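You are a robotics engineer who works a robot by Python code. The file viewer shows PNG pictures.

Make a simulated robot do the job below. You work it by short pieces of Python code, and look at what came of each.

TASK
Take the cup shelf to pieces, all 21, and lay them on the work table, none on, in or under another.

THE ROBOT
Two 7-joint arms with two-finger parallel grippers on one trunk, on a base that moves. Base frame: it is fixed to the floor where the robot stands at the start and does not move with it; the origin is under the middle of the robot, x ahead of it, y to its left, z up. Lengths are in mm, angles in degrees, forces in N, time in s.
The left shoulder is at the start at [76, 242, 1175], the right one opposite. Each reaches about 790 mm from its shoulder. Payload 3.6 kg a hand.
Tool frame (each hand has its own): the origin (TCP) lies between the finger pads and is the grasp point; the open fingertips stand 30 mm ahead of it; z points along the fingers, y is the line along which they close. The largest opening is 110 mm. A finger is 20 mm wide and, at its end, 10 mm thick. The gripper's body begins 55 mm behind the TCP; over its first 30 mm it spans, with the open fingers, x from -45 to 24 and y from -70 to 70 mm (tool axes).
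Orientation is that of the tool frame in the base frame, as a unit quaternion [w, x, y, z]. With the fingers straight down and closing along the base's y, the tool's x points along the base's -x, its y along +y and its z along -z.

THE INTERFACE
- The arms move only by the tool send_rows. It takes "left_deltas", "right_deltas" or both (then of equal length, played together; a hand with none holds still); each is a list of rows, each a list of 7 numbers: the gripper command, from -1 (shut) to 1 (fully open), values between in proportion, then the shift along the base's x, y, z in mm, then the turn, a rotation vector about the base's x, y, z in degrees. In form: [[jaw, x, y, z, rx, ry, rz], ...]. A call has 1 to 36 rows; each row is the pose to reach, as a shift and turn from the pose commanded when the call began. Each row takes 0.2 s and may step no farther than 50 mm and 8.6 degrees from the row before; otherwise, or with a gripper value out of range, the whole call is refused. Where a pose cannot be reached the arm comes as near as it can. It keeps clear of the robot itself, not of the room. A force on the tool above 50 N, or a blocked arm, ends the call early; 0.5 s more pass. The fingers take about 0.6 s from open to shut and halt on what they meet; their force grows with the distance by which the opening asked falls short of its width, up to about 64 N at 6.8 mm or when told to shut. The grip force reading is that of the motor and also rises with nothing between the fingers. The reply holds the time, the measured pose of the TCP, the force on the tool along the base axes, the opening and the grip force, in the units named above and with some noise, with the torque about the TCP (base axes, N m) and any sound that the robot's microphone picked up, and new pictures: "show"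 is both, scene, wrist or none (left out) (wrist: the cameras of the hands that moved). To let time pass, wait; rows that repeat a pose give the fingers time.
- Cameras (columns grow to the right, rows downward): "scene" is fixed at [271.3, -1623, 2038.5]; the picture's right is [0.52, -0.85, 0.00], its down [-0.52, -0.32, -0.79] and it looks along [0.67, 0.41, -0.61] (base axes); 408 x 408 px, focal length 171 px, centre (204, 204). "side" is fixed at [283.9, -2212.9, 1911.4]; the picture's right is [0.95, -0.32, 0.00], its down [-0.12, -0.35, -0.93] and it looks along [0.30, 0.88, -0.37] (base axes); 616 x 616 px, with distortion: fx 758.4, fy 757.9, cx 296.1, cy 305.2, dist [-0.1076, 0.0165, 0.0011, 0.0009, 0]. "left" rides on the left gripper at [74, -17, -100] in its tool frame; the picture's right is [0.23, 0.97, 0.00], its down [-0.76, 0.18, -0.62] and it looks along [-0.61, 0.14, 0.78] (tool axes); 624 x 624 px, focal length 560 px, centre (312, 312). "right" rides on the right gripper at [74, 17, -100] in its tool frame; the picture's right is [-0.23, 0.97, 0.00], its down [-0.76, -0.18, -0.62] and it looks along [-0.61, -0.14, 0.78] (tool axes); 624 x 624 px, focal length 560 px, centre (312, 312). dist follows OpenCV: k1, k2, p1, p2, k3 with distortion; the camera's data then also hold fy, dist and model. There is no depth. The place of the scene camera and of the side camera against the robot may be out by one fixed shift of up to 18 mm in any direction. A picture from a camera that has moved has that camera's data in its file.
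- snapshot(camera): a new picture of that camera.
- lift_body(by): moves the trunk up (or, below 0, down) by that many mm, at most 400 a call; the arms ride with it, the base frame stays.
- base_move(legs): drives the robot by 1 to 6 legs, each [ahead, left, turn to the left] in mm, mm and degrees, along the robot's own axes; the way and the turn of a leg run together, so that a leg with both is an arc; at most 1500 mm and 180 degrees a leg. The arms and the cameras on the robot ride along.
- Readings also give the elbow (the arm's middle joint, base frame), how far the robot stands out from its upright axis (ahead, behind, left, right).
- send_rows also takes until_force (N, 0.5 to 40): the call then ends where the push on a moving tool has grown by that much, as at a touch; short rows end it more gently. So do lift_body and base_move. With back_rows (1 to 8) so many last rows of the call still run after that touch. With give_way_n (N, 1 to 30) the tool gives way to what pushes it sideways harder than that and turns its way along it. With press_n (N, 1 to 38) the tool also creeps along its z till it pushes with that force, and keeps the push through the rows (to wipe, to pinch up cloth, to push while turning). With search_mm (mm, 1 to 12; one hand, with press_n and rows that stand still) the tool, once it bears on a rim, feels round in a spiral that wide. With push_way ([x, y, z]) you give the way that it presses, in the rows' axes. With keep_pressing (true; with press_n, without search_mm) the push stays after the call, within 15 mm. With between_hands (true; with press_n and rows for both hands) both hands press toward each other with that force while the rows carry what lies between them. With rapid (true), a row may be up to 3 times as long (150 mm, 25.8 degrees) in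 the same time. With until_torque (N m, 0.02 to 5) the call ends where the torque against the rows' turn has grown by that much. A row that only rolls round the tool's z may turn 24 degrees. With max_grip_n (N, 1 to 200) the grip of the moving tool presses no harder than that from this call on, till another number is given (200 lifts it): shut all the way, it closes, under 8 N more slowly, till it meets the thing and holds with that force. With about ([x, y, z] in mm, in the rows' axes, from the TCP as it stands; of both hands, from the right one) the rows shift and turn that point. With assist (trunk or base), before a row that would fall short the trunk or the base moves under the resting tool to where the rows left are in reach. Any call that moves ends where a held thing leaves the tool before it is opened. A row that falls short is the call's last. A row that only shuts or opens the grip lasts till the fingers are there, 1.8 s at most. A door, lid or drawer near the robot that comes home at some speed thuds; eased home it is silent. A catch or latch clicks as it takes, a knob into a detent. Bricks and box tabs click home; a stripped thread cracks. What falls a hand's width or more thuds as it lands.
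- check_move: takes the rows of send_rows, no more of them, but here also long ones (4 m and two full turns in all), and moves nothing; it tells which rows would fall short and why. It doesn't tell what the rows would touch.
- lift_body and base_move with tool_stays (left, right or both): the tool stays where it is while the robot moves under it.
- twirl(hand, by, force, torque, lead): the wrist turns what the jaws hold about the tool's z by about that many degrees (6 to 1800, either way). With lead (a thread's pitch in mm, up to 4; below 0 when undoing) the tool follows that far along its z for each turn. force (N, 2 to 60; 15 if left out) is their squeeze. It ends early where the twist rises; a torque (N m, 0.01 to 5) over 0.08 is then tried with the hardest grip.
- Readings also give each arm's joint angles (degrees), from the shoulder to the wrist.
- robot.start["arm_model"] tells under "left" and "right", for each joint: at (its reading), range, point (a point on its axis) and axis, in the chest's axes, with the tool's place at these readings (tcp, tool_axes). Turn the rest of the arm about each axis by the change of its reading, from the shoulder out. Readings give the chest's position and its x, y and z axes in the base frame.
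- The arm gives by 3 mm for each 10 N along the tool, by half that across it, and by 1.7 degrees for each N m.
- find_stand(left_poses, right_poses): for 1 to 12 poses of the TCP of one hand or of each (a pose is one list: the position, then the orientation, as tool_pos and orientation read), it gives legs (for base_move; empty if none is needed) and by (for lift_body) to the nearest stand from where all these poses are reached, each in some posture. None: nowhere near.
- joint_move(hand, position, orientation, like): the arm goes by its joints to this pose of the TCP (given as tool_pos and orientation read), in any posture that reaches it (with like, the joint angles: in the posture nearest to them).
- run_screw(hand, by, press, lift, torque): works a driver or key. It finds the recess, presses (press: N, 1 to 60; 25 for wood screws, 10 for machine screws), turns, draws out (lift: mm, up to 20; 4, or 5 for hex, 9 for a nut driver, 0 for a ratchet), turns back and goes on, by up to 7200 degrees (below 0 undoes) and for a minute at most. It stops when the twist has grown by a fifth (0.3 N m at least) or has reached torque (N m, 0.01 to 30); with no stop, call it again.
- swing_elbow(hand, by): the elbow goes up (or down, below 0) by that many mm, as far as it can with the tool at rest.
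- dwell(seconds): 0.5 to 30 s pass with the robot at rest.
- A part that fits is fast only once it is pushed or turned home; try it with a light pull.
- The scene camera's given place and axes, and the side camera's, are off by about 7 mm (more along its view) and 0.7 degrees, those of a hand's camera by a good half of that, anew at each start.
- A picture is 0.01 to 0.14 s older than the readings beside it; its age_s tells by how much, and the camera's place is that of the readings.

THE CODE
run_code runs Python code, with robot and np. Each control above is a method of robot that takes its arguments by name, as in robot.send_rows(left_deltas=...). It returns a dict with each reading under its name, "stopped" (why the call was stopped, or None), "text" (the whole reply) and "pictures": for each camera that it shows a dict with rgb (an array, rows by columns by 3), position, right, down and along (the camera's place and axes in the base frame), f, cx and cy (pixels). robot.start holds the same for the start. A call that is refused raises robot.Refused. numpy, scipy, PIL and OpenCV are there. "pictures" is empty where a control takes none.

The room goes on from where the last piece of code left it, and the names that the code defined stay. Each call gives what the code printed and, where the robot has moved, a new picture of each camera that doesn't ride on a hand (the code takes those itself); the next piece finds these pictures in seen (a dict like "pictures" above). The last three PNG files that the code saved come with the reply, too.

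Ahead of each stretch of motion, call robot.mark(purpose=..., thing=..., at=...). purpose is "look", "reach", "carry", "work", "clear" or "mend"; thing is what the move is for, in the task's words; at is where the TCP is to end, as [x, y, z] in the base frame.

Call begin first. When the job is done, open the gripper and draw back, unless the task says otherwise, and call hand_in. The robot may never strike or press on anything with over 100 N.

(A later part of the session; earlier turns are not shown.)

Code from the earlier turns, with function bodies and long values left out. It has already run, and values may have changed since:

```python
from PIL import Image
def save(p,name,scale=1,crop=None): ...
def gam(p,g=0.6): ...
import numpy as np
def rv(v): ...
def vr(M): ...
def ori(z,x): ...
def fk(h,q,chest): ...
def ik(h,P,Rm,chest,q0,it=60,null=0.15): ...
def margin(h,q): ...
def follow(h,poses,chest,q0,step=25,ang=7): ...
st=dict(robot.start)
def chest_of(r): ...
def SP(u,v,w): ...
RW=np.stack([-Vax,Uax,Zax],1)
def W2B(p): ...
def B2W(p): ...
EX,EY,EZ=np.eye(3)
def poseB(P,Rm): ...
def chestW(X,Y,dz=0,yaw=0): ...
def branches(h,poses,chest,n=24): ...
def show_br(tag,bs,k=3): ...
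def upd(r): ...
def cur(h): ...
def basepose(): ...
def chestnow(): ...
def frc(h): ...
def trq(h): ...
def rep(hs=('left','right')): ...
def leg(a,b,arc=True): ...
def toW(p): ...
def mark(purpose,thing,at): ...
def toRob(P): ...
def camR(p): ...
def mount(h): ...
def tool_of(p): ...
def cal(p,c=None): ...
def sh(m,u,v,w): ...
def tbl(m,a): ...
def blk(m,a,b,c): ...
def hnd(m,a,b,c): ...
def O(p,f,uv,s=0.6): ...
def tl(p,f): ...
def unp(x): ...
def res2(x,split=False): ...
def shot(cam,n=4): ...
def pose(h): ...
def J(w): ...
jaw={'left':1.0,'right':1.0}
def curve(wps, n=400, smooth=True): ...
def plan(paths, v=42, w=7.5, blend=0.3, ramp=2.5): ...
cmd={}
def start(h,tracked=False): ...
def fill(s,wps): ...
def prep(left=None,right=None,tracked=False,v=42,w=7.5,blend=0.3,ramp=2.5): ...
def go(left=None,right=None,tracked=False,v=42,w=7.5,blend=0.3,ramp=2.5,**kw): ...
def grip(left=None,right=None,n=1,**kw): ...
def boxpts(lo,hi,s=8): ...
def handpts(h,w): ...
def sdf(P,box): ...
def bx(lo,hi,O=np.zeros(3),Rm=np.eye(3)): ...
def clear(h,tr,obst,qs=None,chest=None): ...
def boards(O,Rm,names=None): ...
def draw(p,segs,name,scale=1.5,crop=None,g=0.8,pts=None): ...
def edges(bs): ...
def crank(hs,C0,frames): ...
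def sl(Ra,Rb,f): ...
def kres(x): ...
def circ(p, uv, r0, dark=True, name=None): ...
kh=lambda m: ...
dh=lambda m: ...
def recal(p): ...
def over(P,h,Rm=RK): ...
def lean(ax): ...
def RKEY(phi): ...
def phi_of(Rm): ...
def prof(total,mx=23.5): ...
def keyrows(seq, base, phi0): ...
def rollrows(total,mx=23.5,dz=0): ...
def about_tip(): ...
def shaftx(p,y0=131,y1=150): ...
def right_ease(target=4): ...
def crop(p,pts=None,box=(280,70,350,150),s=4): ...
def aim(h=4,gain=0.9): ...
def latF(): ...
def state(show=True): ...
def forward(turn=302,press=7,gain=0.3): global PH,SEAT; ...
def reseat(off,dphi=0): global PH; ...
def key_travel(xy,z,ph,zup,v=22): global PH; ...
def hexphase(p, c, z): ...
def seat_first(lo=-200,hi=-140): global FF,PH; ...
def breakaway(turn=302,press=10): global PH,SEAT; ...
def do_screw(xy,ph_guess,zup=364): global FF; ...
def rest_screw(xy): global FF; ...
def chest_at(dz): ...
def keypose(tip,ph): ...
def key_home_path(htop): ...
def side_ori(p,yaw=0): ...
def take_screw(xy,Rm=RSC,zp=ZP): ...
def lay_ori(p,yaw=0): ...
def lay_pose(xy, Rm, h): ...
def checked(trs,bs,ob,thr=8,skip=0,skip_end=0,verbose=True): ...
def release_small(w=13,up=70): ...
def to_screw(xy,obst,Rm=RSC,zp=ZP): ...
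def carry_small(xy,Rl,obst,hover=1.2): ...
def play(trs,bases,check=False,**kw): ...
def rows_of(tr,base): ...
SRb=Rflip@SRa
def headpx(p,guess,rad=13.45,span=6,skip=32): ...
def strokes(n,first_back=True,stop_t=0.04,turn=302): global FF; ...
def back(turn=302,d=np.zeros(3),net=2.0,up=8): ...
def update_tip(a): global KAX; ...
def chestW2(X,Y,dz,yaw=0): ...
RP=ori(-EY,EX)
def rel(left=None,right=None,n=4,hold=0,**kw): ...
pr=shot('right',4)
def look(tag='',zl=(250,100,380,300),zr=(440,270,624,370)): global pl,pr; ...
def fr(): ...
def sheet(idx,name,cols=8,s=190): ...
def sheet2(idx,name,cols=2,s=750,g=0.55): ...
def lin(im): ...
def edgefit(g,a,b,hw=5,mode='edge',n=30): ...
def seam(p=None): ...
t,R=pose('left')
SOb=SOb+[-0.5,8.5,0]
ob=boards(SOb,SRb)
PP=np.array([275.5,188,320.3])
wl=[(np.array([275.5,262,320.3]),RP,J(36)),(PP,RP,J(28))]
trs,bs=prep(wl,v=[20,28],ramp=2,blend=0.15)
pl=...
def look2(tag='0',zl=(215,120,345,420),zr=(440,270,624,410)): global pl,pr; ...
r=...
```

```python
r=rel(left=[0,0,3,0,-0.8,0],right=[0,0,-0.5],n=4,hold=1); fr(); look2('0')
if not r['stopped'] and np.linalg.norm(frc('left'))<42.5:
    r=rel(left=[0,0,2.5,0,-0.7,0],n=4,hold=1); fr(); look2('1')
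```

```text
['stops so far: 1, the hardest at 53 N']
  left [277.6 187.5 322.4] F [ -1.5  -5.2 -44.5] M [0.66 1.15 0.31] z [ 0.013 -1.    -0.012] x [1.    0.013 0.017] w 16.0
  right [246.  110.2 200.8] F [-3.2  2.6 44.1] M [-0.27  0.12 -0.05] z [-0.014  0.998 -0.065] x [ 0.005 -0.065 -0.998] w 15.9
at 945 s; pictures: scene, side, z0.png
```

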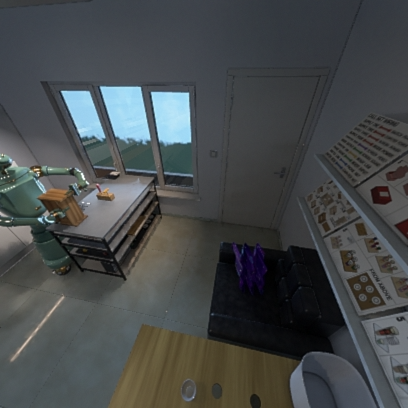

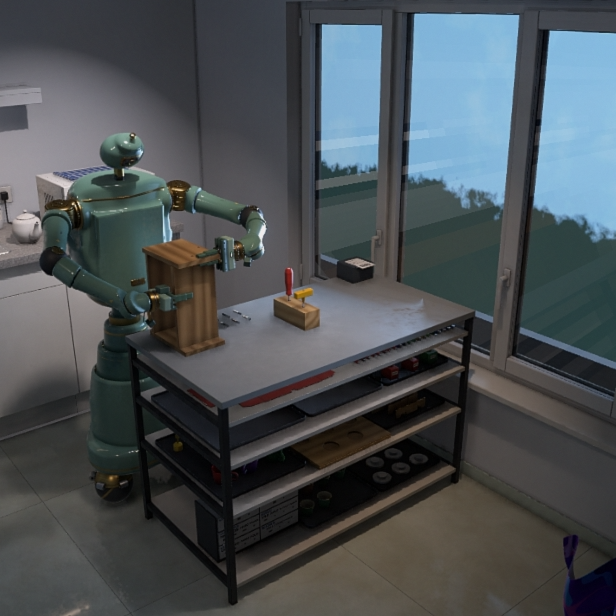

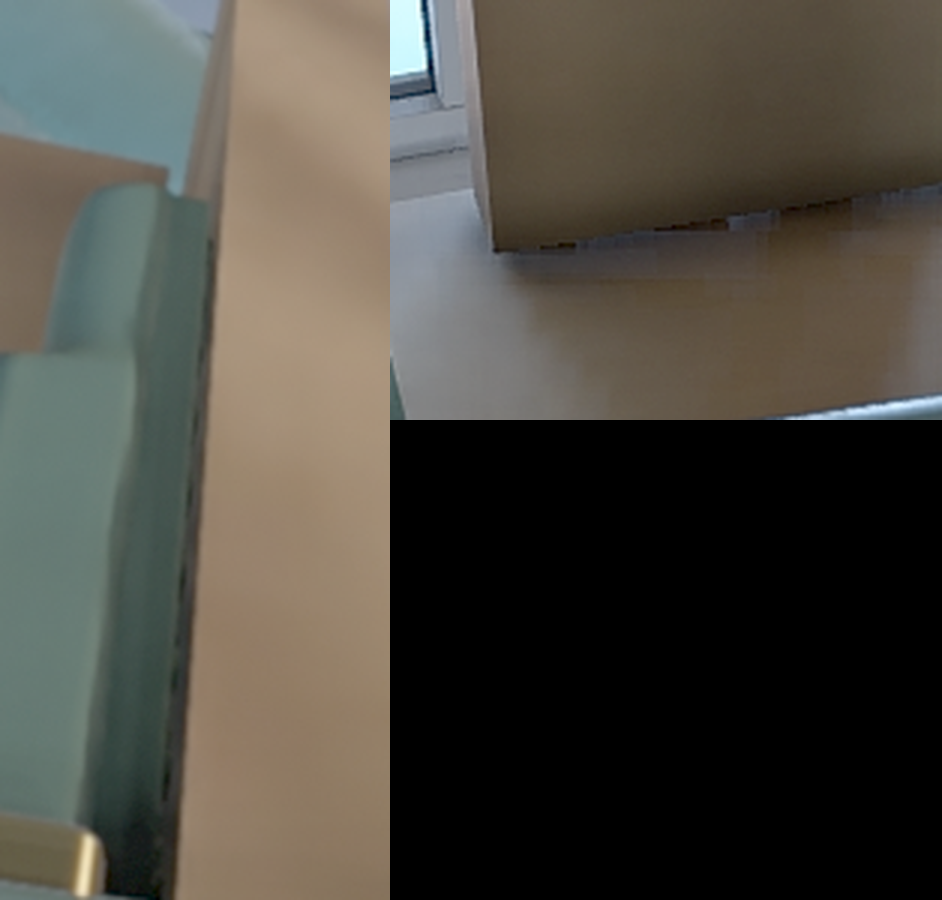

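```python
p_before=pl
r=upd(robot.dwell(seconds=2)); fr(); look2('0',zl=(255,150,305,210))
a=Image.fromarray(gam(p_before,0.5)['rgb']).crop((250,150,310,210)).resize((600,600),Image.BICUBIC); b=Image.fromarray(gam(pl,0.5)['rgb']).crop((250,150,310,210)).resize((600,600),Image.BICUBIC)
im=Image.new('RGB',(1200,600)); im.paste(a,(0,0)); im.paste(b,(600,0)); im.save('z0.png')
ps=shot('side',6); save(gam(ps,0.7),'s.png',6,(130,225,250,365))
```

```text
left [277.5 187.5 322.6] F [ -1.4  -5.2 -44.8] M [0.66 1.2  0.31] z [ 0.011 -1.    -0.012] x [1.    0.011 0.019] w 16.0
  right [246.  110.3 200.8] F [-3.   2.6 45. ] M [-0.28  0.07 -0.09] z [-0.01   0.998 -0.066] x [ 0.006 -0.066 -0.998] w 15.8
at 947 s; pictures: scene, side, z0.png, s.png
```

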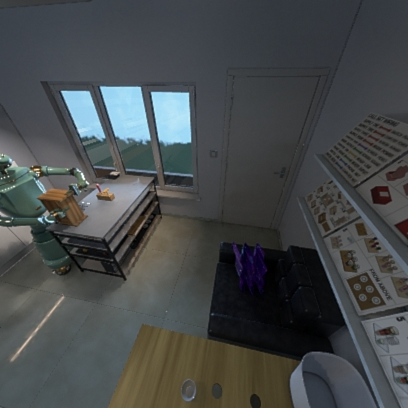

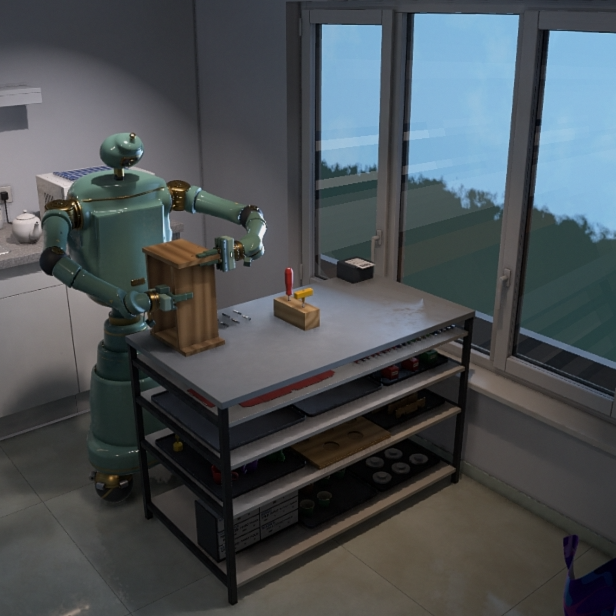

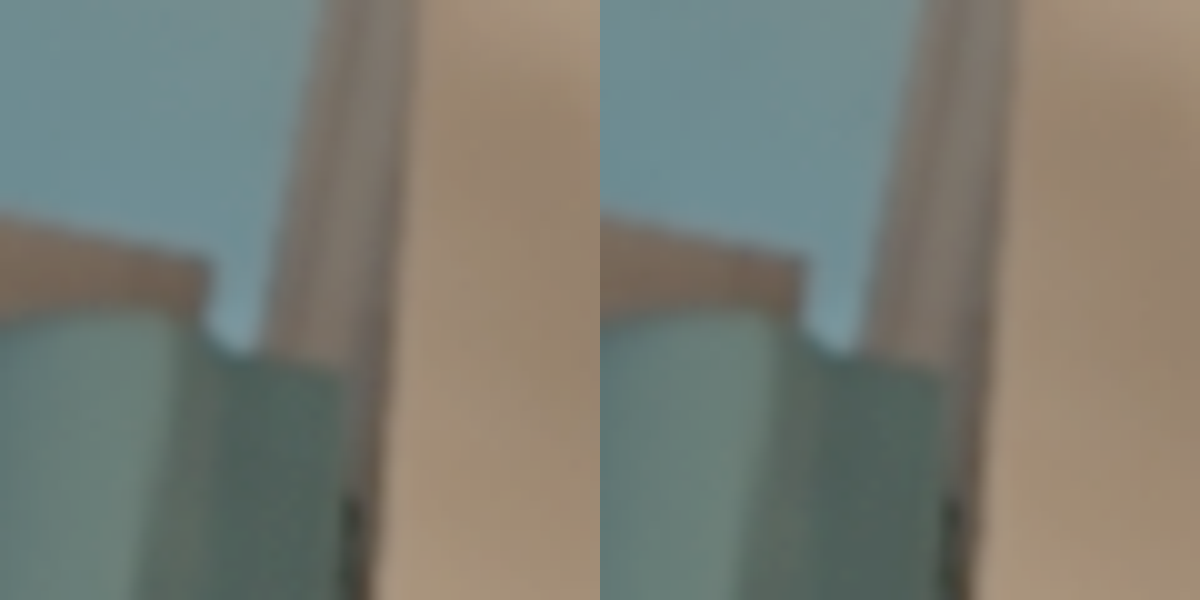

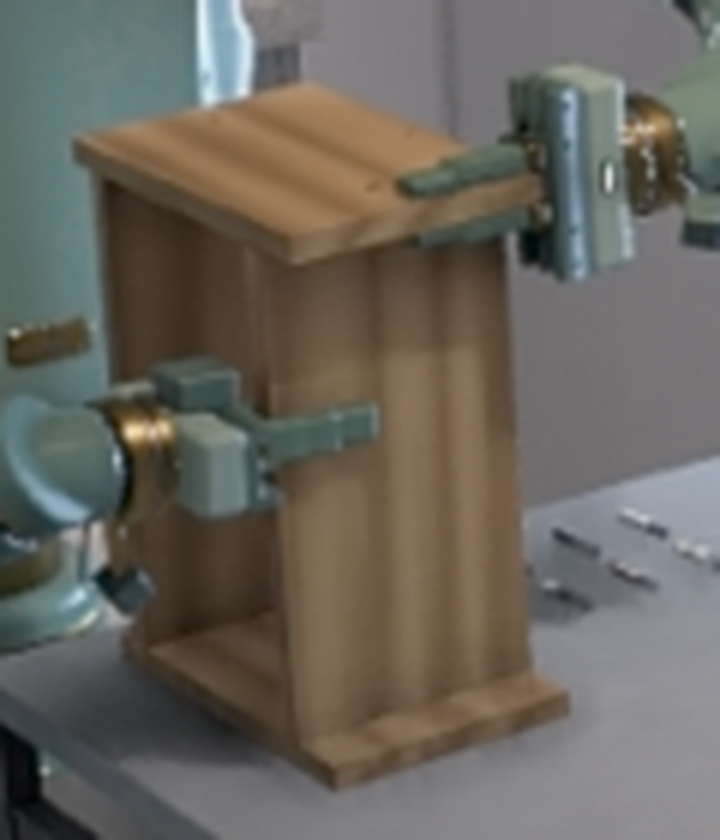

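```python
def gapv(tag):
    global pl,pr
    pl=shot('left',4); pr=shot('right',4)
    return (Image.fromarray(gam(pl,0.5)['rgb']).crop((235,145,305,205)).resize((490,420),Image.BICUBIC),Image.fromarray(gam(pr,0.5)['rgb']).crop((460,310,624,380)).resize((490,210),Image.BICUBIC))
def strip(L,name='z0.png'):
    im=Image.new('RGB',(490*len(L),630))
    for i,(a,b) in enumerate(L): im.paste(a,(490*i,0)); im.paste(b,(490*i,420))
    im.save(name)
L=[gapv(0)]
r=rel(left=[0,-1,-1.5,-4,0,0],n=4,hold=1); fr(); L.append(gapv(1))
if not r['stopped']:
    r=rel(left=[0,5,0,7.5,0,0],right=[0,-2,0],n=6,hold=1); fr(); L.append(gapv(2))
strip(L)
```

```text
['stops so far: 1, the hardest at 53 N']
  left [279.8 188.7 321.7] F [ -0.3  -0.6 -44.7] M [ 2.44  1.13 -0.25] z [ 0.001 -1.     0.005] x [1.    0.001 0.021] w 16.1
  right [246.4 110.4 198.3] F [-2.3  1.5 43.6] M [-0.4   0.03 -0.4 ] z [-0.002  0.997 -0.073] x [ 0.006 -0.073 -0.997] w 15.9
['stops so far: 1, the hardest at 53 N']
  left [278.3 186.9 323.9] F [ -1.1 -11.6 -43.2] M [-0.82  1.08  0.81] z [ 0.017 -1.    -0.021] x [1.    0.017 0.025] w 16.0
  right [245.5 111.  198.5] F [-1.   8.1 41.5] M [-0.02  0.01  0.12] z [-0.018  0.998 -0.059] x [ 0.008 -0.059 -0.998] w 15.9
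at 950 s; pictures: scene, side, z0.png
```

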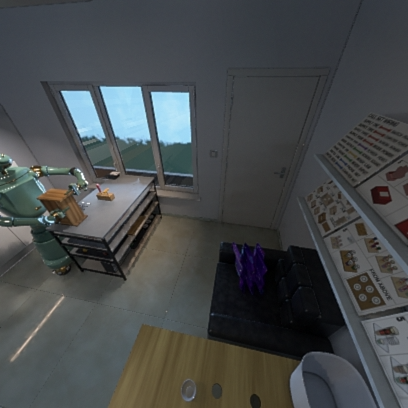

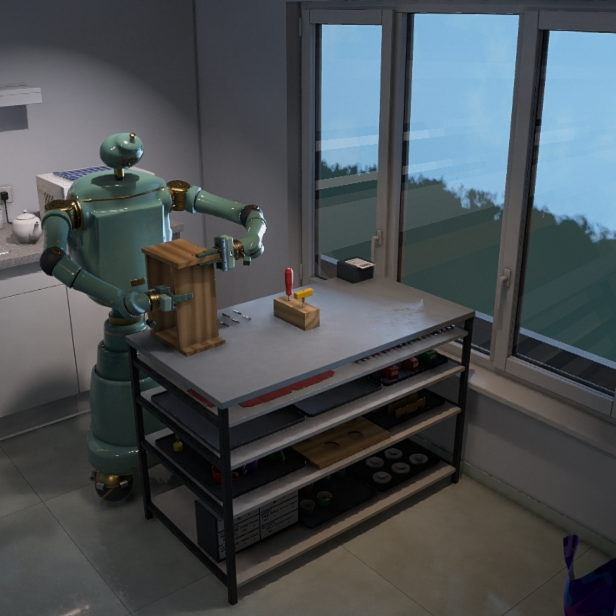

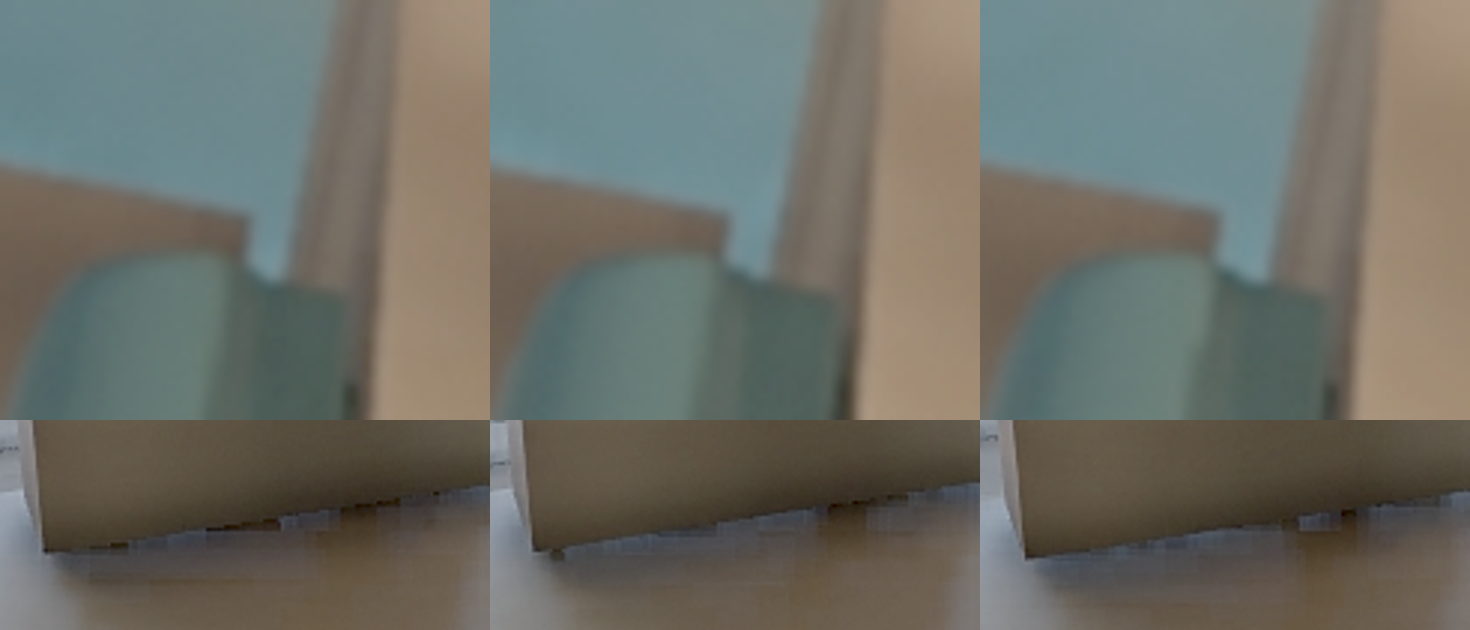

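```python
def rock(n=4,rise=0.4,amp=9.0,dy=5.5,half=4,drop=0.0,ry=0.0,sgn=-1,hp='left',hh='right',dyh=2.0):
    A=[];Bq=[]
    for i in range(1,2*half*n+1):
        c=(1-np.cos(np.pi*i/half))/2; u=i/(2*half)
        d=np.array([0,sgn*dy*c,rise*u,sgn*amp*c,ry*u,0]); e=np.array([0,-sgn*dyh*c,-drop*u,0,0,0])
        A.append([jaw[hp]]+list(map(float,np.r_[RW@d[:3],RW@d[3:]]))); Bq.append([jaw[hh]]+list(map(float,np.r_[RW@e[:3],RW@e[3:]])))
    r=upd(robot.send_rows(**{hp+'_deltas':A,hh+'_deltas':Bq}))
    if r['stopped']: print('STOP',r['stopped'])
    return r
r=rock(4,rise=0.5,drop=0.3,ry=-0.1); fr(); L=[L[-1],gapv(0)]; strip(L)
```

```text
left [277.4 185.3 327. ] F [ -1.9 -10.8 -43.4] M [-0.91  1.03  0.71] z [ 0.018 -1.    -0.023] x [0.999 0.017 0.034] w 16.0
  right [247.2 109.4 197.7] F [ 2.1  7.4 39.9] M [ 0.09 -0.02  0.24] z [-0.014  0.998 -0.055] x [ 0.009 -0.055 -0.998] w 15.9
at 956 s; pictures: scene, side, z0.png
```

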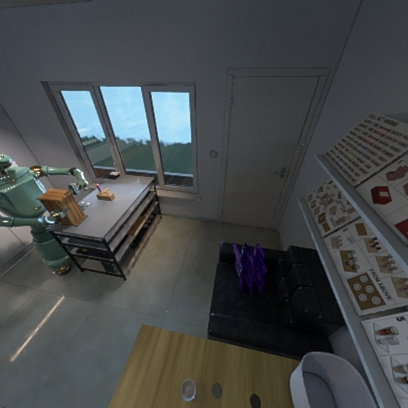

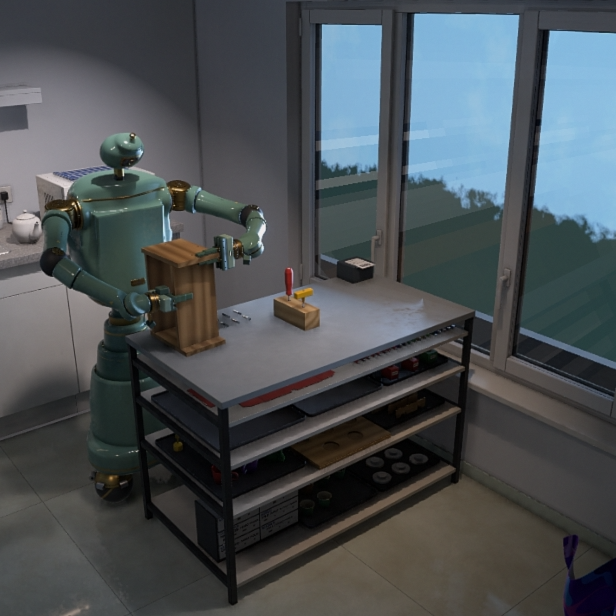

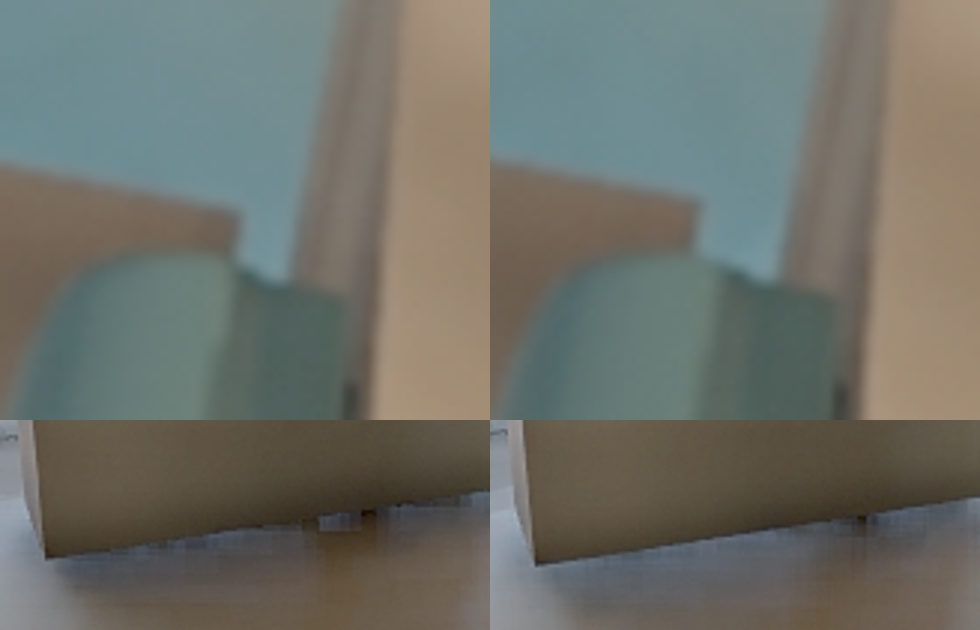

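```python
r=rock(4,rise=0.55,drop=0.55,ry=-0.08,amp=9.5); fr(); L=[L[-1],gapv(0)]; strip(L)
save(gam(pr,0.6),'r.png',1.5)
```

```text
left [277.7 189.3 340.5] F [ -0.8  -5.4 -17. ] M [-0.85  0.06 -0.14] z [-0.001 -1.    -0.01 ] x [ 0.997 -0.002  0.081] w 16.0
  right [246.9 110.2 195.9] F [ 5.4  7.6 40.3] M [-0.51  0.17 -0.2 ] z [-0.001  0.998 -0.07 ] x [ 0.005 -0.07  -0.998] w 15.8
at 963 s; pictures: scene, side, z0.png, r.png
```

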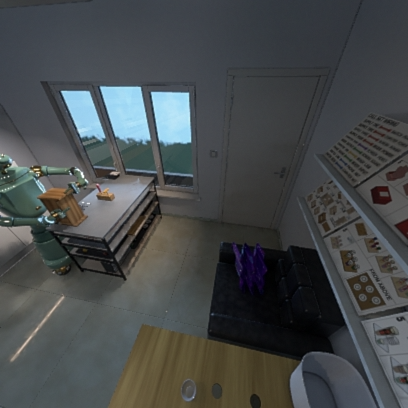

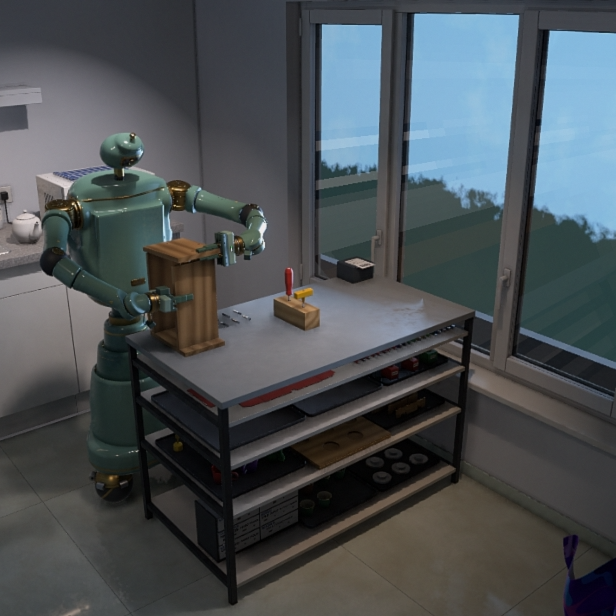

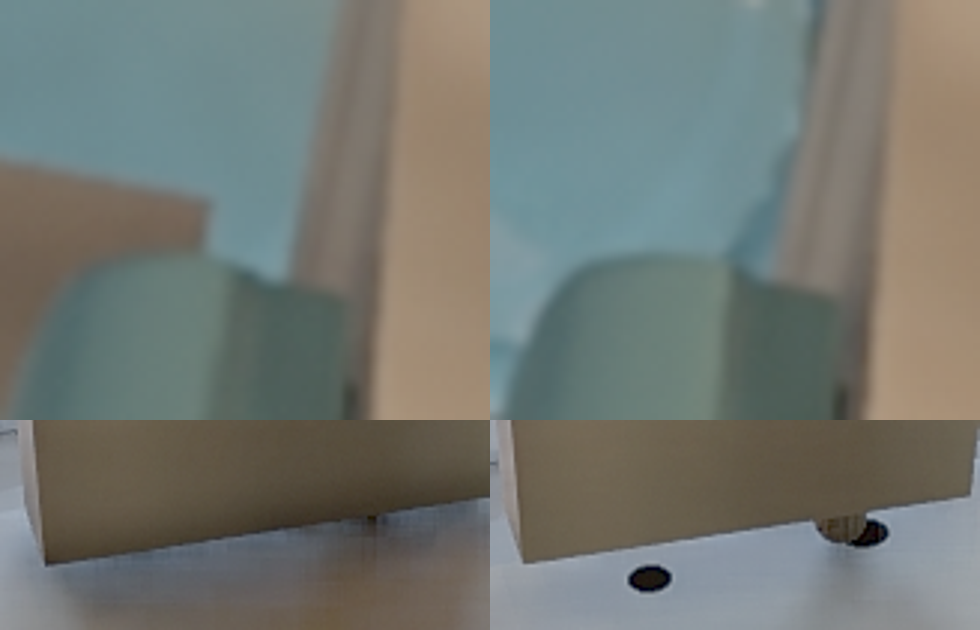

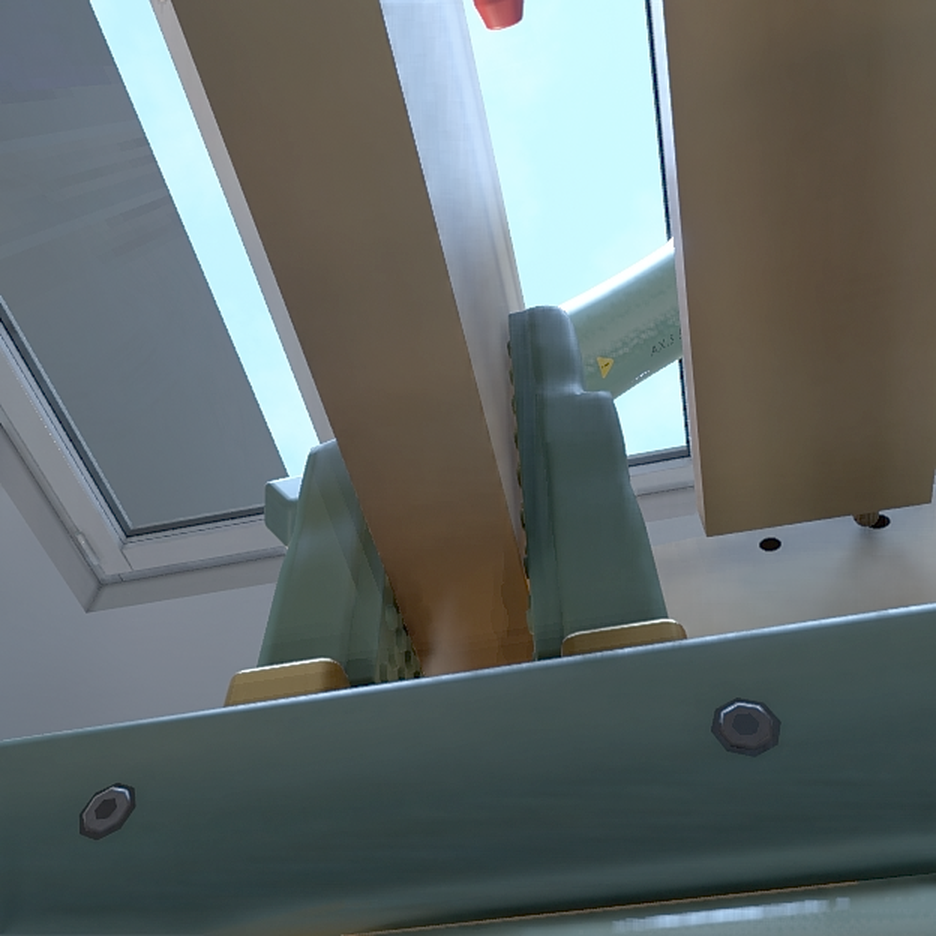

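```python
save(gam(pl,0.6),'l.png',1.5)
ps=shot('side',8); save(gam(ps,0.7),'s.png',7,(130,225,250,365))
print(pose('left')[0], vr(pose('left')[1]@RP.T))
```

```text
[275.679 187.901 341.81 ] [ 0.539 -4.652 -0.157]
at 963 s; pictures: l.png, s.png
```

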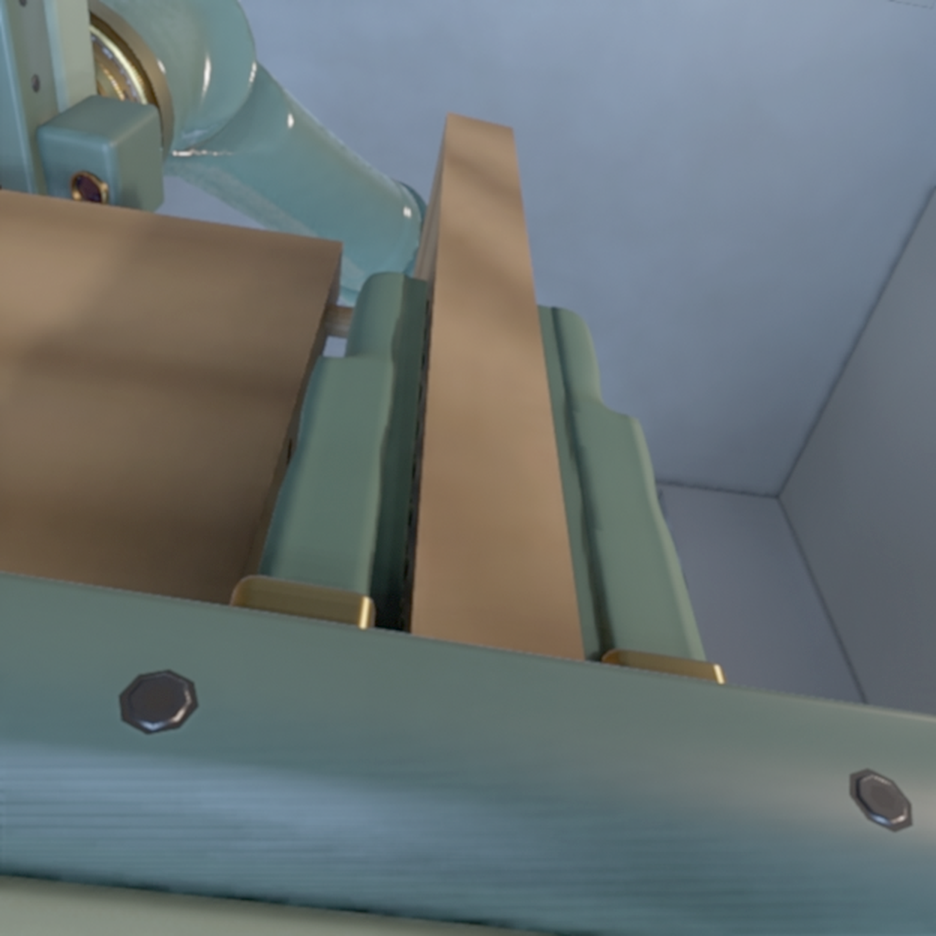

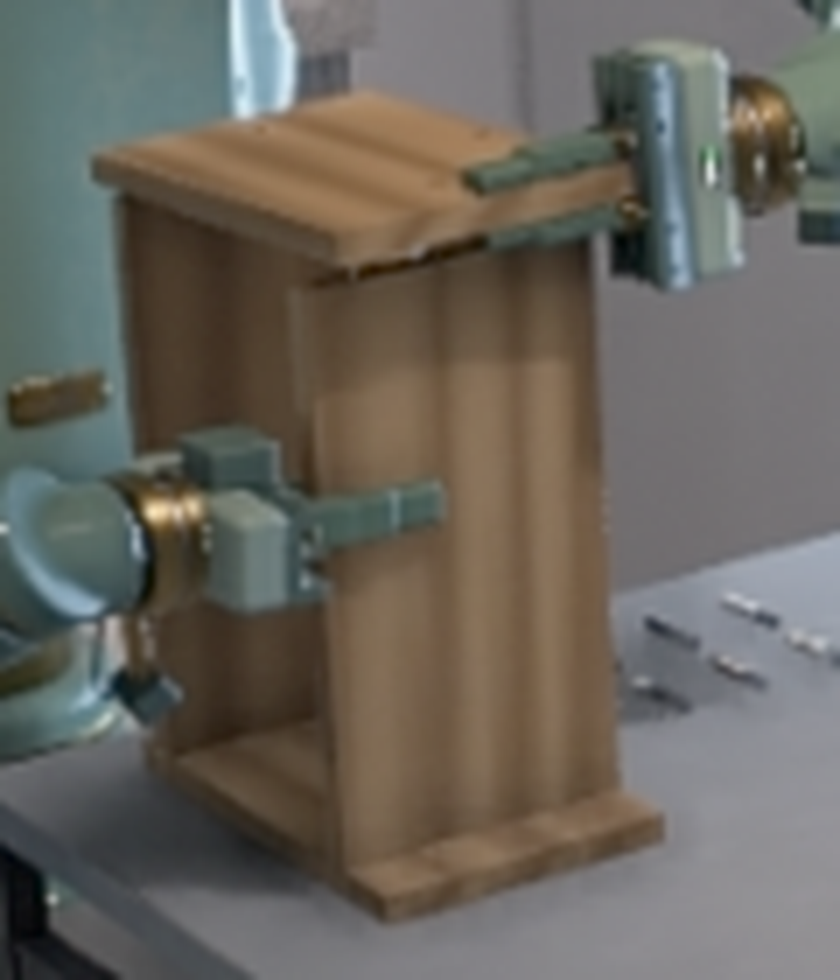

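```python
r=rock(2,rise=1.6,drop=0.0,ry=0.15,amp=8.5,dy=4.5); fr()
print(pose('left')[0], vr(pose('left')[1]@RP.T))
pl=shot('left',4); pr=shot('right',4); save(gam(pr,0.6),'r.png',1.5)
ps=shot('side',8); save(gam(ps,0.7),'s.png',7,(130,225,250,365))
```

```text
left [279.7 193.2 344.1] F [ 1.8 -1.3 -4. ] M [-0.23  0.08  0.43] z [ 0.017 -0.999 -0.039] x [0.998 0.014 0.069] w 16.0
  right [247.6 110.1 194.8] F [ 8.1  7.7 35.8] M [ 0.15 -0.02 -0.22] z [-0.005  0.998 -0.067] x [ 0.007 -0.067 -0.998] w 15.8
[276.887 191.334 345.112] [ 2.208 -3.881  0.659]
at 967 s; pictures: scene, side, r.png, s.png
```

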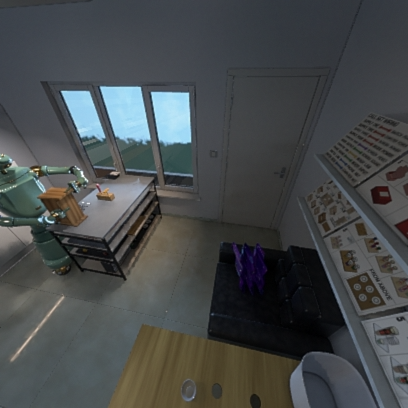

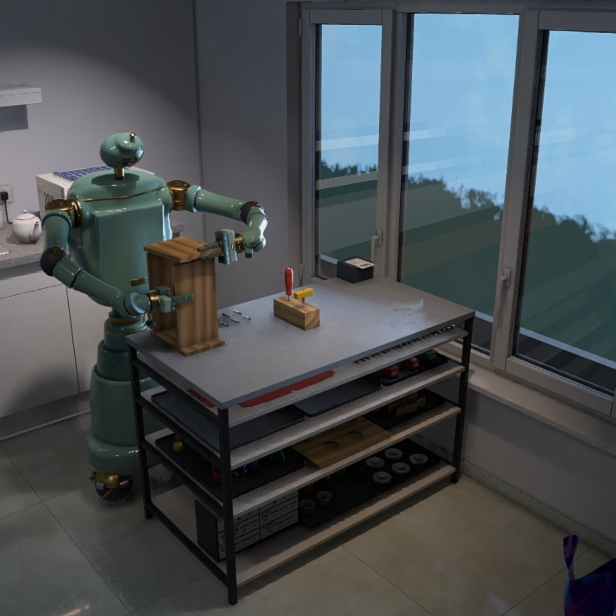

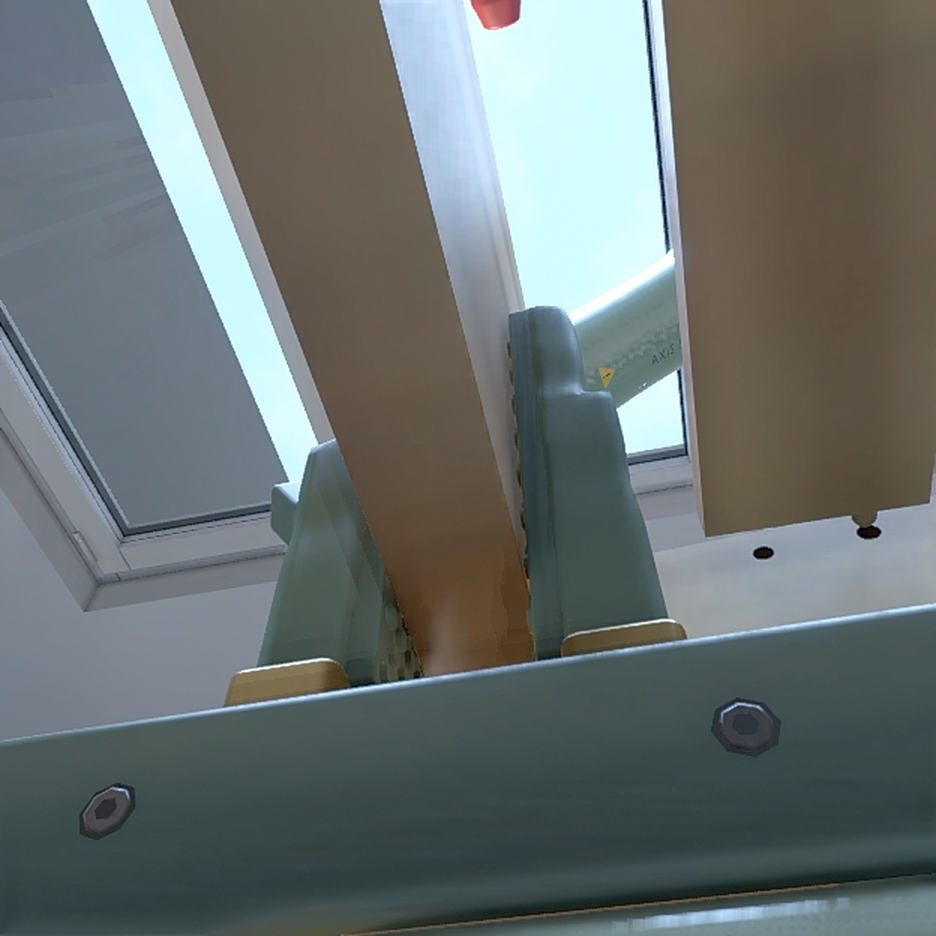

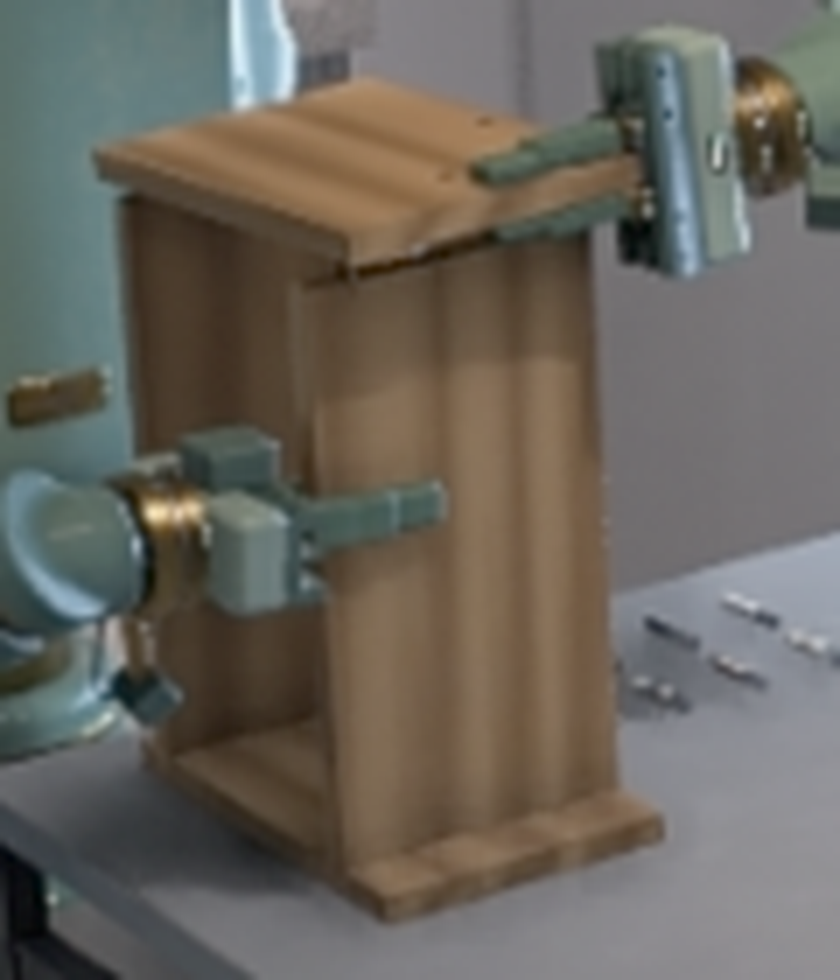

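```python
mark('carry','top side panel',[276,192,360])
r=rel(left=[-1,0,9,-2.6,2.0,0],n=4,hold=1); fr()
print(pose('left')[0], vr(pose('left')[1]@RP.T))
pl=shot('left',4); pr=shot('right',4); save(gam(pr,0.6),'r.png',1.5); save(gam(pl,0.6),'l.png',1.5)
ps=shot('side',8); save(gam(ps,0.7),'s.png',7,(130,225,250,365))
```

```text
['stops so far: 1, the hardest at 53 N']
  left [277.6 192.3 354.2] F [-0.1 -0.9 -5.1] M [ 0.14 -0.49  0.  ] z [ 0.001 -1.     0.004] x [0.999 0.001 0.041] w 15.6
  right [247.5 110.  194.4] F [ 6.7  7.4 34.4] M [ 0.14 -0.03 -0.21] z [-0.005  0.998 -0.067] x [ 0.007 -0.067 -0.998] w 15.8
[275.734 191.897 354.109] [-0.369 -2.285  0.001]
at 968 s; pictures: scene, side, r.png, l.png, s.png
```

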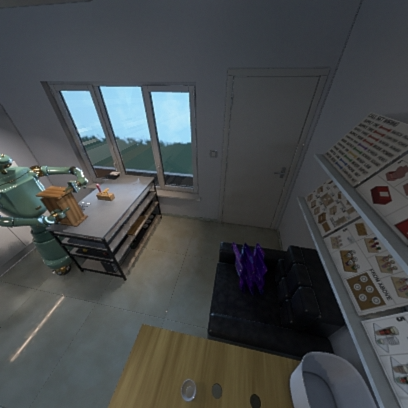

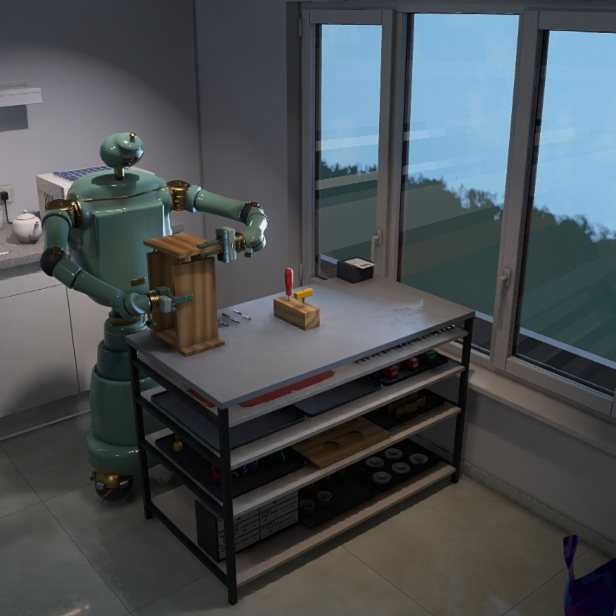

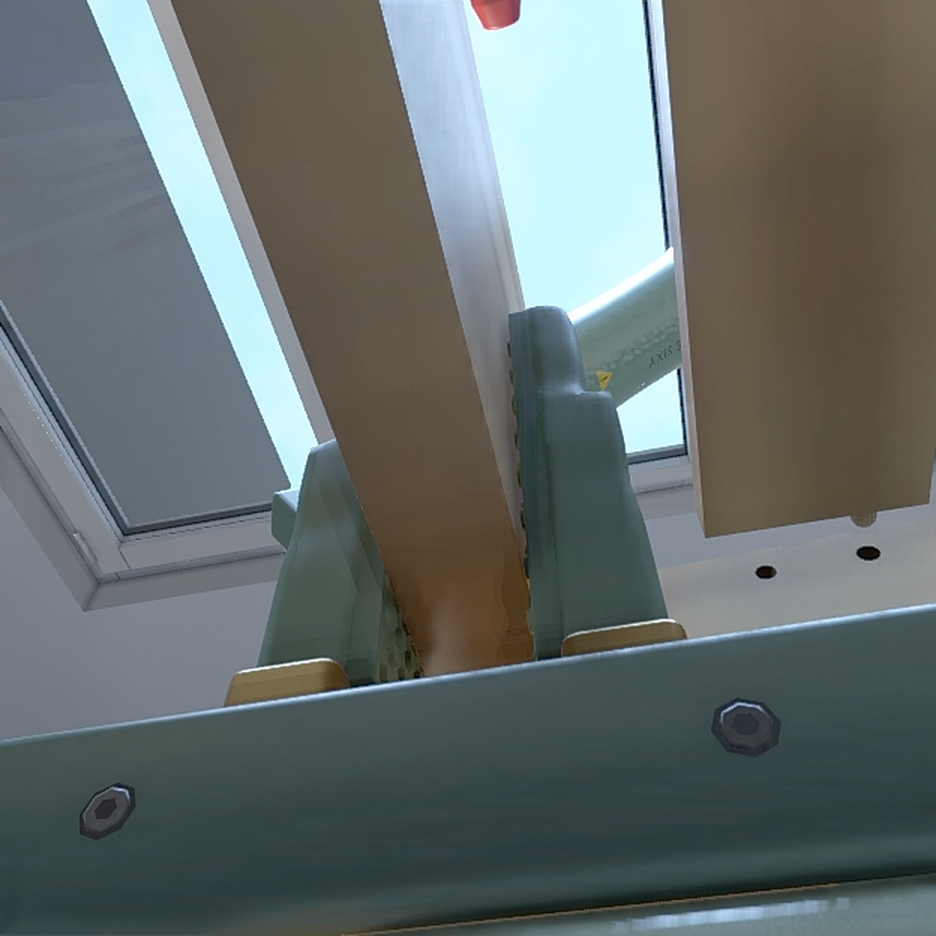

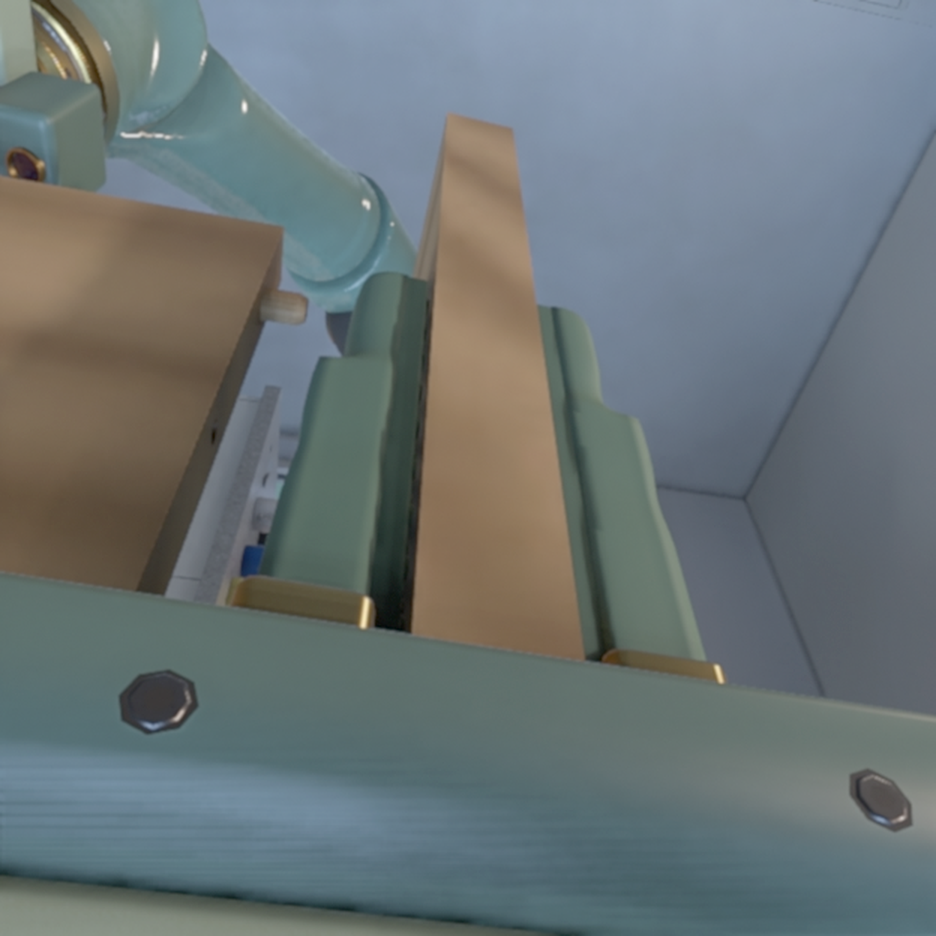

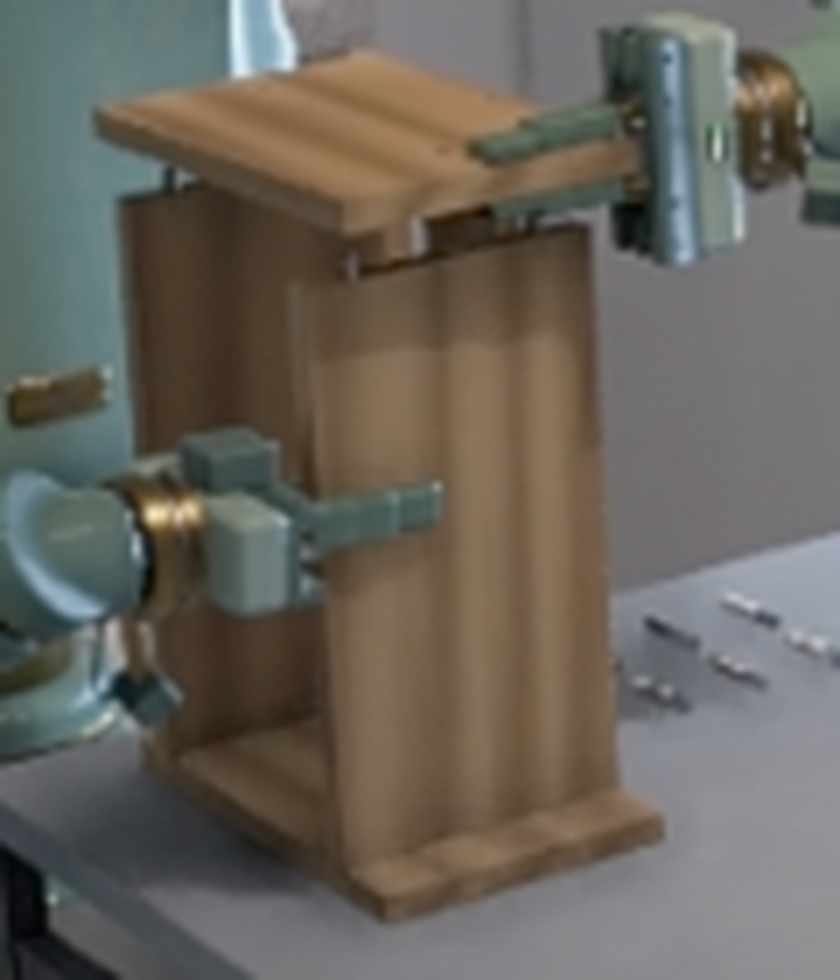

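```python
Rz=lambda a: rv([0,0,a]); Rx=lambda a: rv([a,0,0]); Ry=lambda a: rv([0,a,0])
V3=lambda *a: np.array(a,float)
RA=Rz(180)@RP; RDN=ori(-EZ,-EX)
RRH=ori(EY,-EZ)
seqL={
 'layA':[(V3(276,192,354),RP),(V3(270,330,370),Rz(10)@RP),(V3(190,560,340),Rz(60)@RP),(V3(60,760,280),Rz(120)@RP),(V3(-55,880,120),RA),(V3(-55,880,6),RA),(V3(-90,880,6),RA),(V3(-95,910,30),RDN),(V3(0,910,30),RDN)],
 'lay1':[(V3(255,200,325),side_ori(0)),(V3(250,350,380),Rz(10)@Ry(30)@side_ori(0)),(V3(190,520,340),Rz(60)@RP),(V3(60,620,280),Rz(120)@RP),(V3(-55,680,120),RA),(V3(-55,680,6),RA),(V3(-95,705,30),RDN),(V3(180,705,30),RDN)],
 'lay2':[(V3(200,200,200),side_ori(0)),(V3(200,350,250),Rz(10)@Ry(30)@side_ori(0)),(V3(80,520,250),Rz(60)@RP),(V3(-28,640,100),Rz(90)@RP),(V3(-28,640,6),Rz(90)@RP),(V3(-80,640,6),Rz(90)@RP)],
 'dow':[(V3(242,135,335),side_ori(32)),(V3(242,300,340),side_ori(45)),(V3(255,460,30),lay_ori(20)),(V3(205,320,30),lay_ori(20)),(V3(100,320,300),side_ori(45)),(V3(65,135,335),side_ori(32))],
 'press':[(V3(211,300,150),Rx(45)@RP),(V3(211,205,40),Rx(45)@RP),(V3(96,205,40),Rx(45)@RP)]}
seqR={
 'far':[(V3(244,110,200),RRH),(V3(242,125,162),RRH),(V3(255,90,195),RRH),(V3(255,90,195),Ry(90)@RRH),(V3(255,90,195),Ry(179)@RRH)],
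 'far-':[(V3(244,110,200),RRH),(V3(242,125,162),RRH),(V3(255,90,195),RRH),(V3(255,90,195),Ry(-90)@RRH),(V3(255,90,195),Ry(-179)@RRH)],
 'near':[(V3(244,30,200),RRH),(V3(65,30,162),RRH),(V3(65,125,162),RRH)],
 'rail':[(V3(154,100,162),RRH),(V3(154,198,162),RRH),(V3(154,198,200),Ry(90)@RRH),(V3(154,198,200),Ry(179)@RRH),(V3(340,170,30),Rx(-90)@Ry(179)@RRH)],
 'rail-':[(V3(154,100,162),RRH),(V3(154,198,162),RRH),(V3(154,198,200),Ry(-90)@RRH),(V3(154,198,200),Ry(-179)@RRH),(V3(340,170,30),Rx(-90)@Ry(-179)@RRH)]}
print(chestnow()[0],chestW2(-277.7,131.3,45)[0])
for stand in [(-277.7,131.3,45),(-277,230,45),(-250,230,45),(-250,230,0),(-250,280,20)]:
    ch=chestW2(*stand); out=[]
    for h,S_ in(('left',seqL),('right',seqR)):
        for k,sq in S_.items():
            qs,w,e=follow(h,sq,ch,st[h+'_joint angles']); out.append('%s %d/%.0f'%(k,w,e))
    print(stand,' | '.join(out))
```

```text
[-235.84   130.171  422.226] [-233.125  129.8    420.   ]
(-277.7, 131.3, 45) layA 0/194 | lay1 0/189 | lay2 17/0 | dow 10/0 | press 34/0 | far 0/100 | far- 42/0 | near 30/0 | rail 0/594 | rail- 5/57
(-277, 230, 45) layA 3/0 | lay1 0/140 | lay2 3/0 | dow 14/0 | press 39/0 | far 0/113 | far- 41/0 | near 31/0 | rail 0/607 | rail- 0/16
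(-250, 230, 45) layA 0/0 | lay1 0/186 | lay2 0/0 | dow 8/0 | press 34/0 | far 0/104 | far- 41/0 | near 26/0 | rail 0/577 | rail- 20/0
(-250, 230, 0) layA 0/94 | lay1 0/350 | lay2 0/78 | dow 7/0 | press 25/0 | far 0/131 | far- 41/0 | near 17/0 | rail 0/565 | rail- 27/0
(-250, 280, 20) layA 0/490 | lay1 0/299 | lay2 0/113 | dow 10/0 | press 28/0 | far 0/128 | far- 41/0 | near 23/0 | rail 0/608 | rail- 32/0
at 968 s; pictures: none, as the robot has not moved
```

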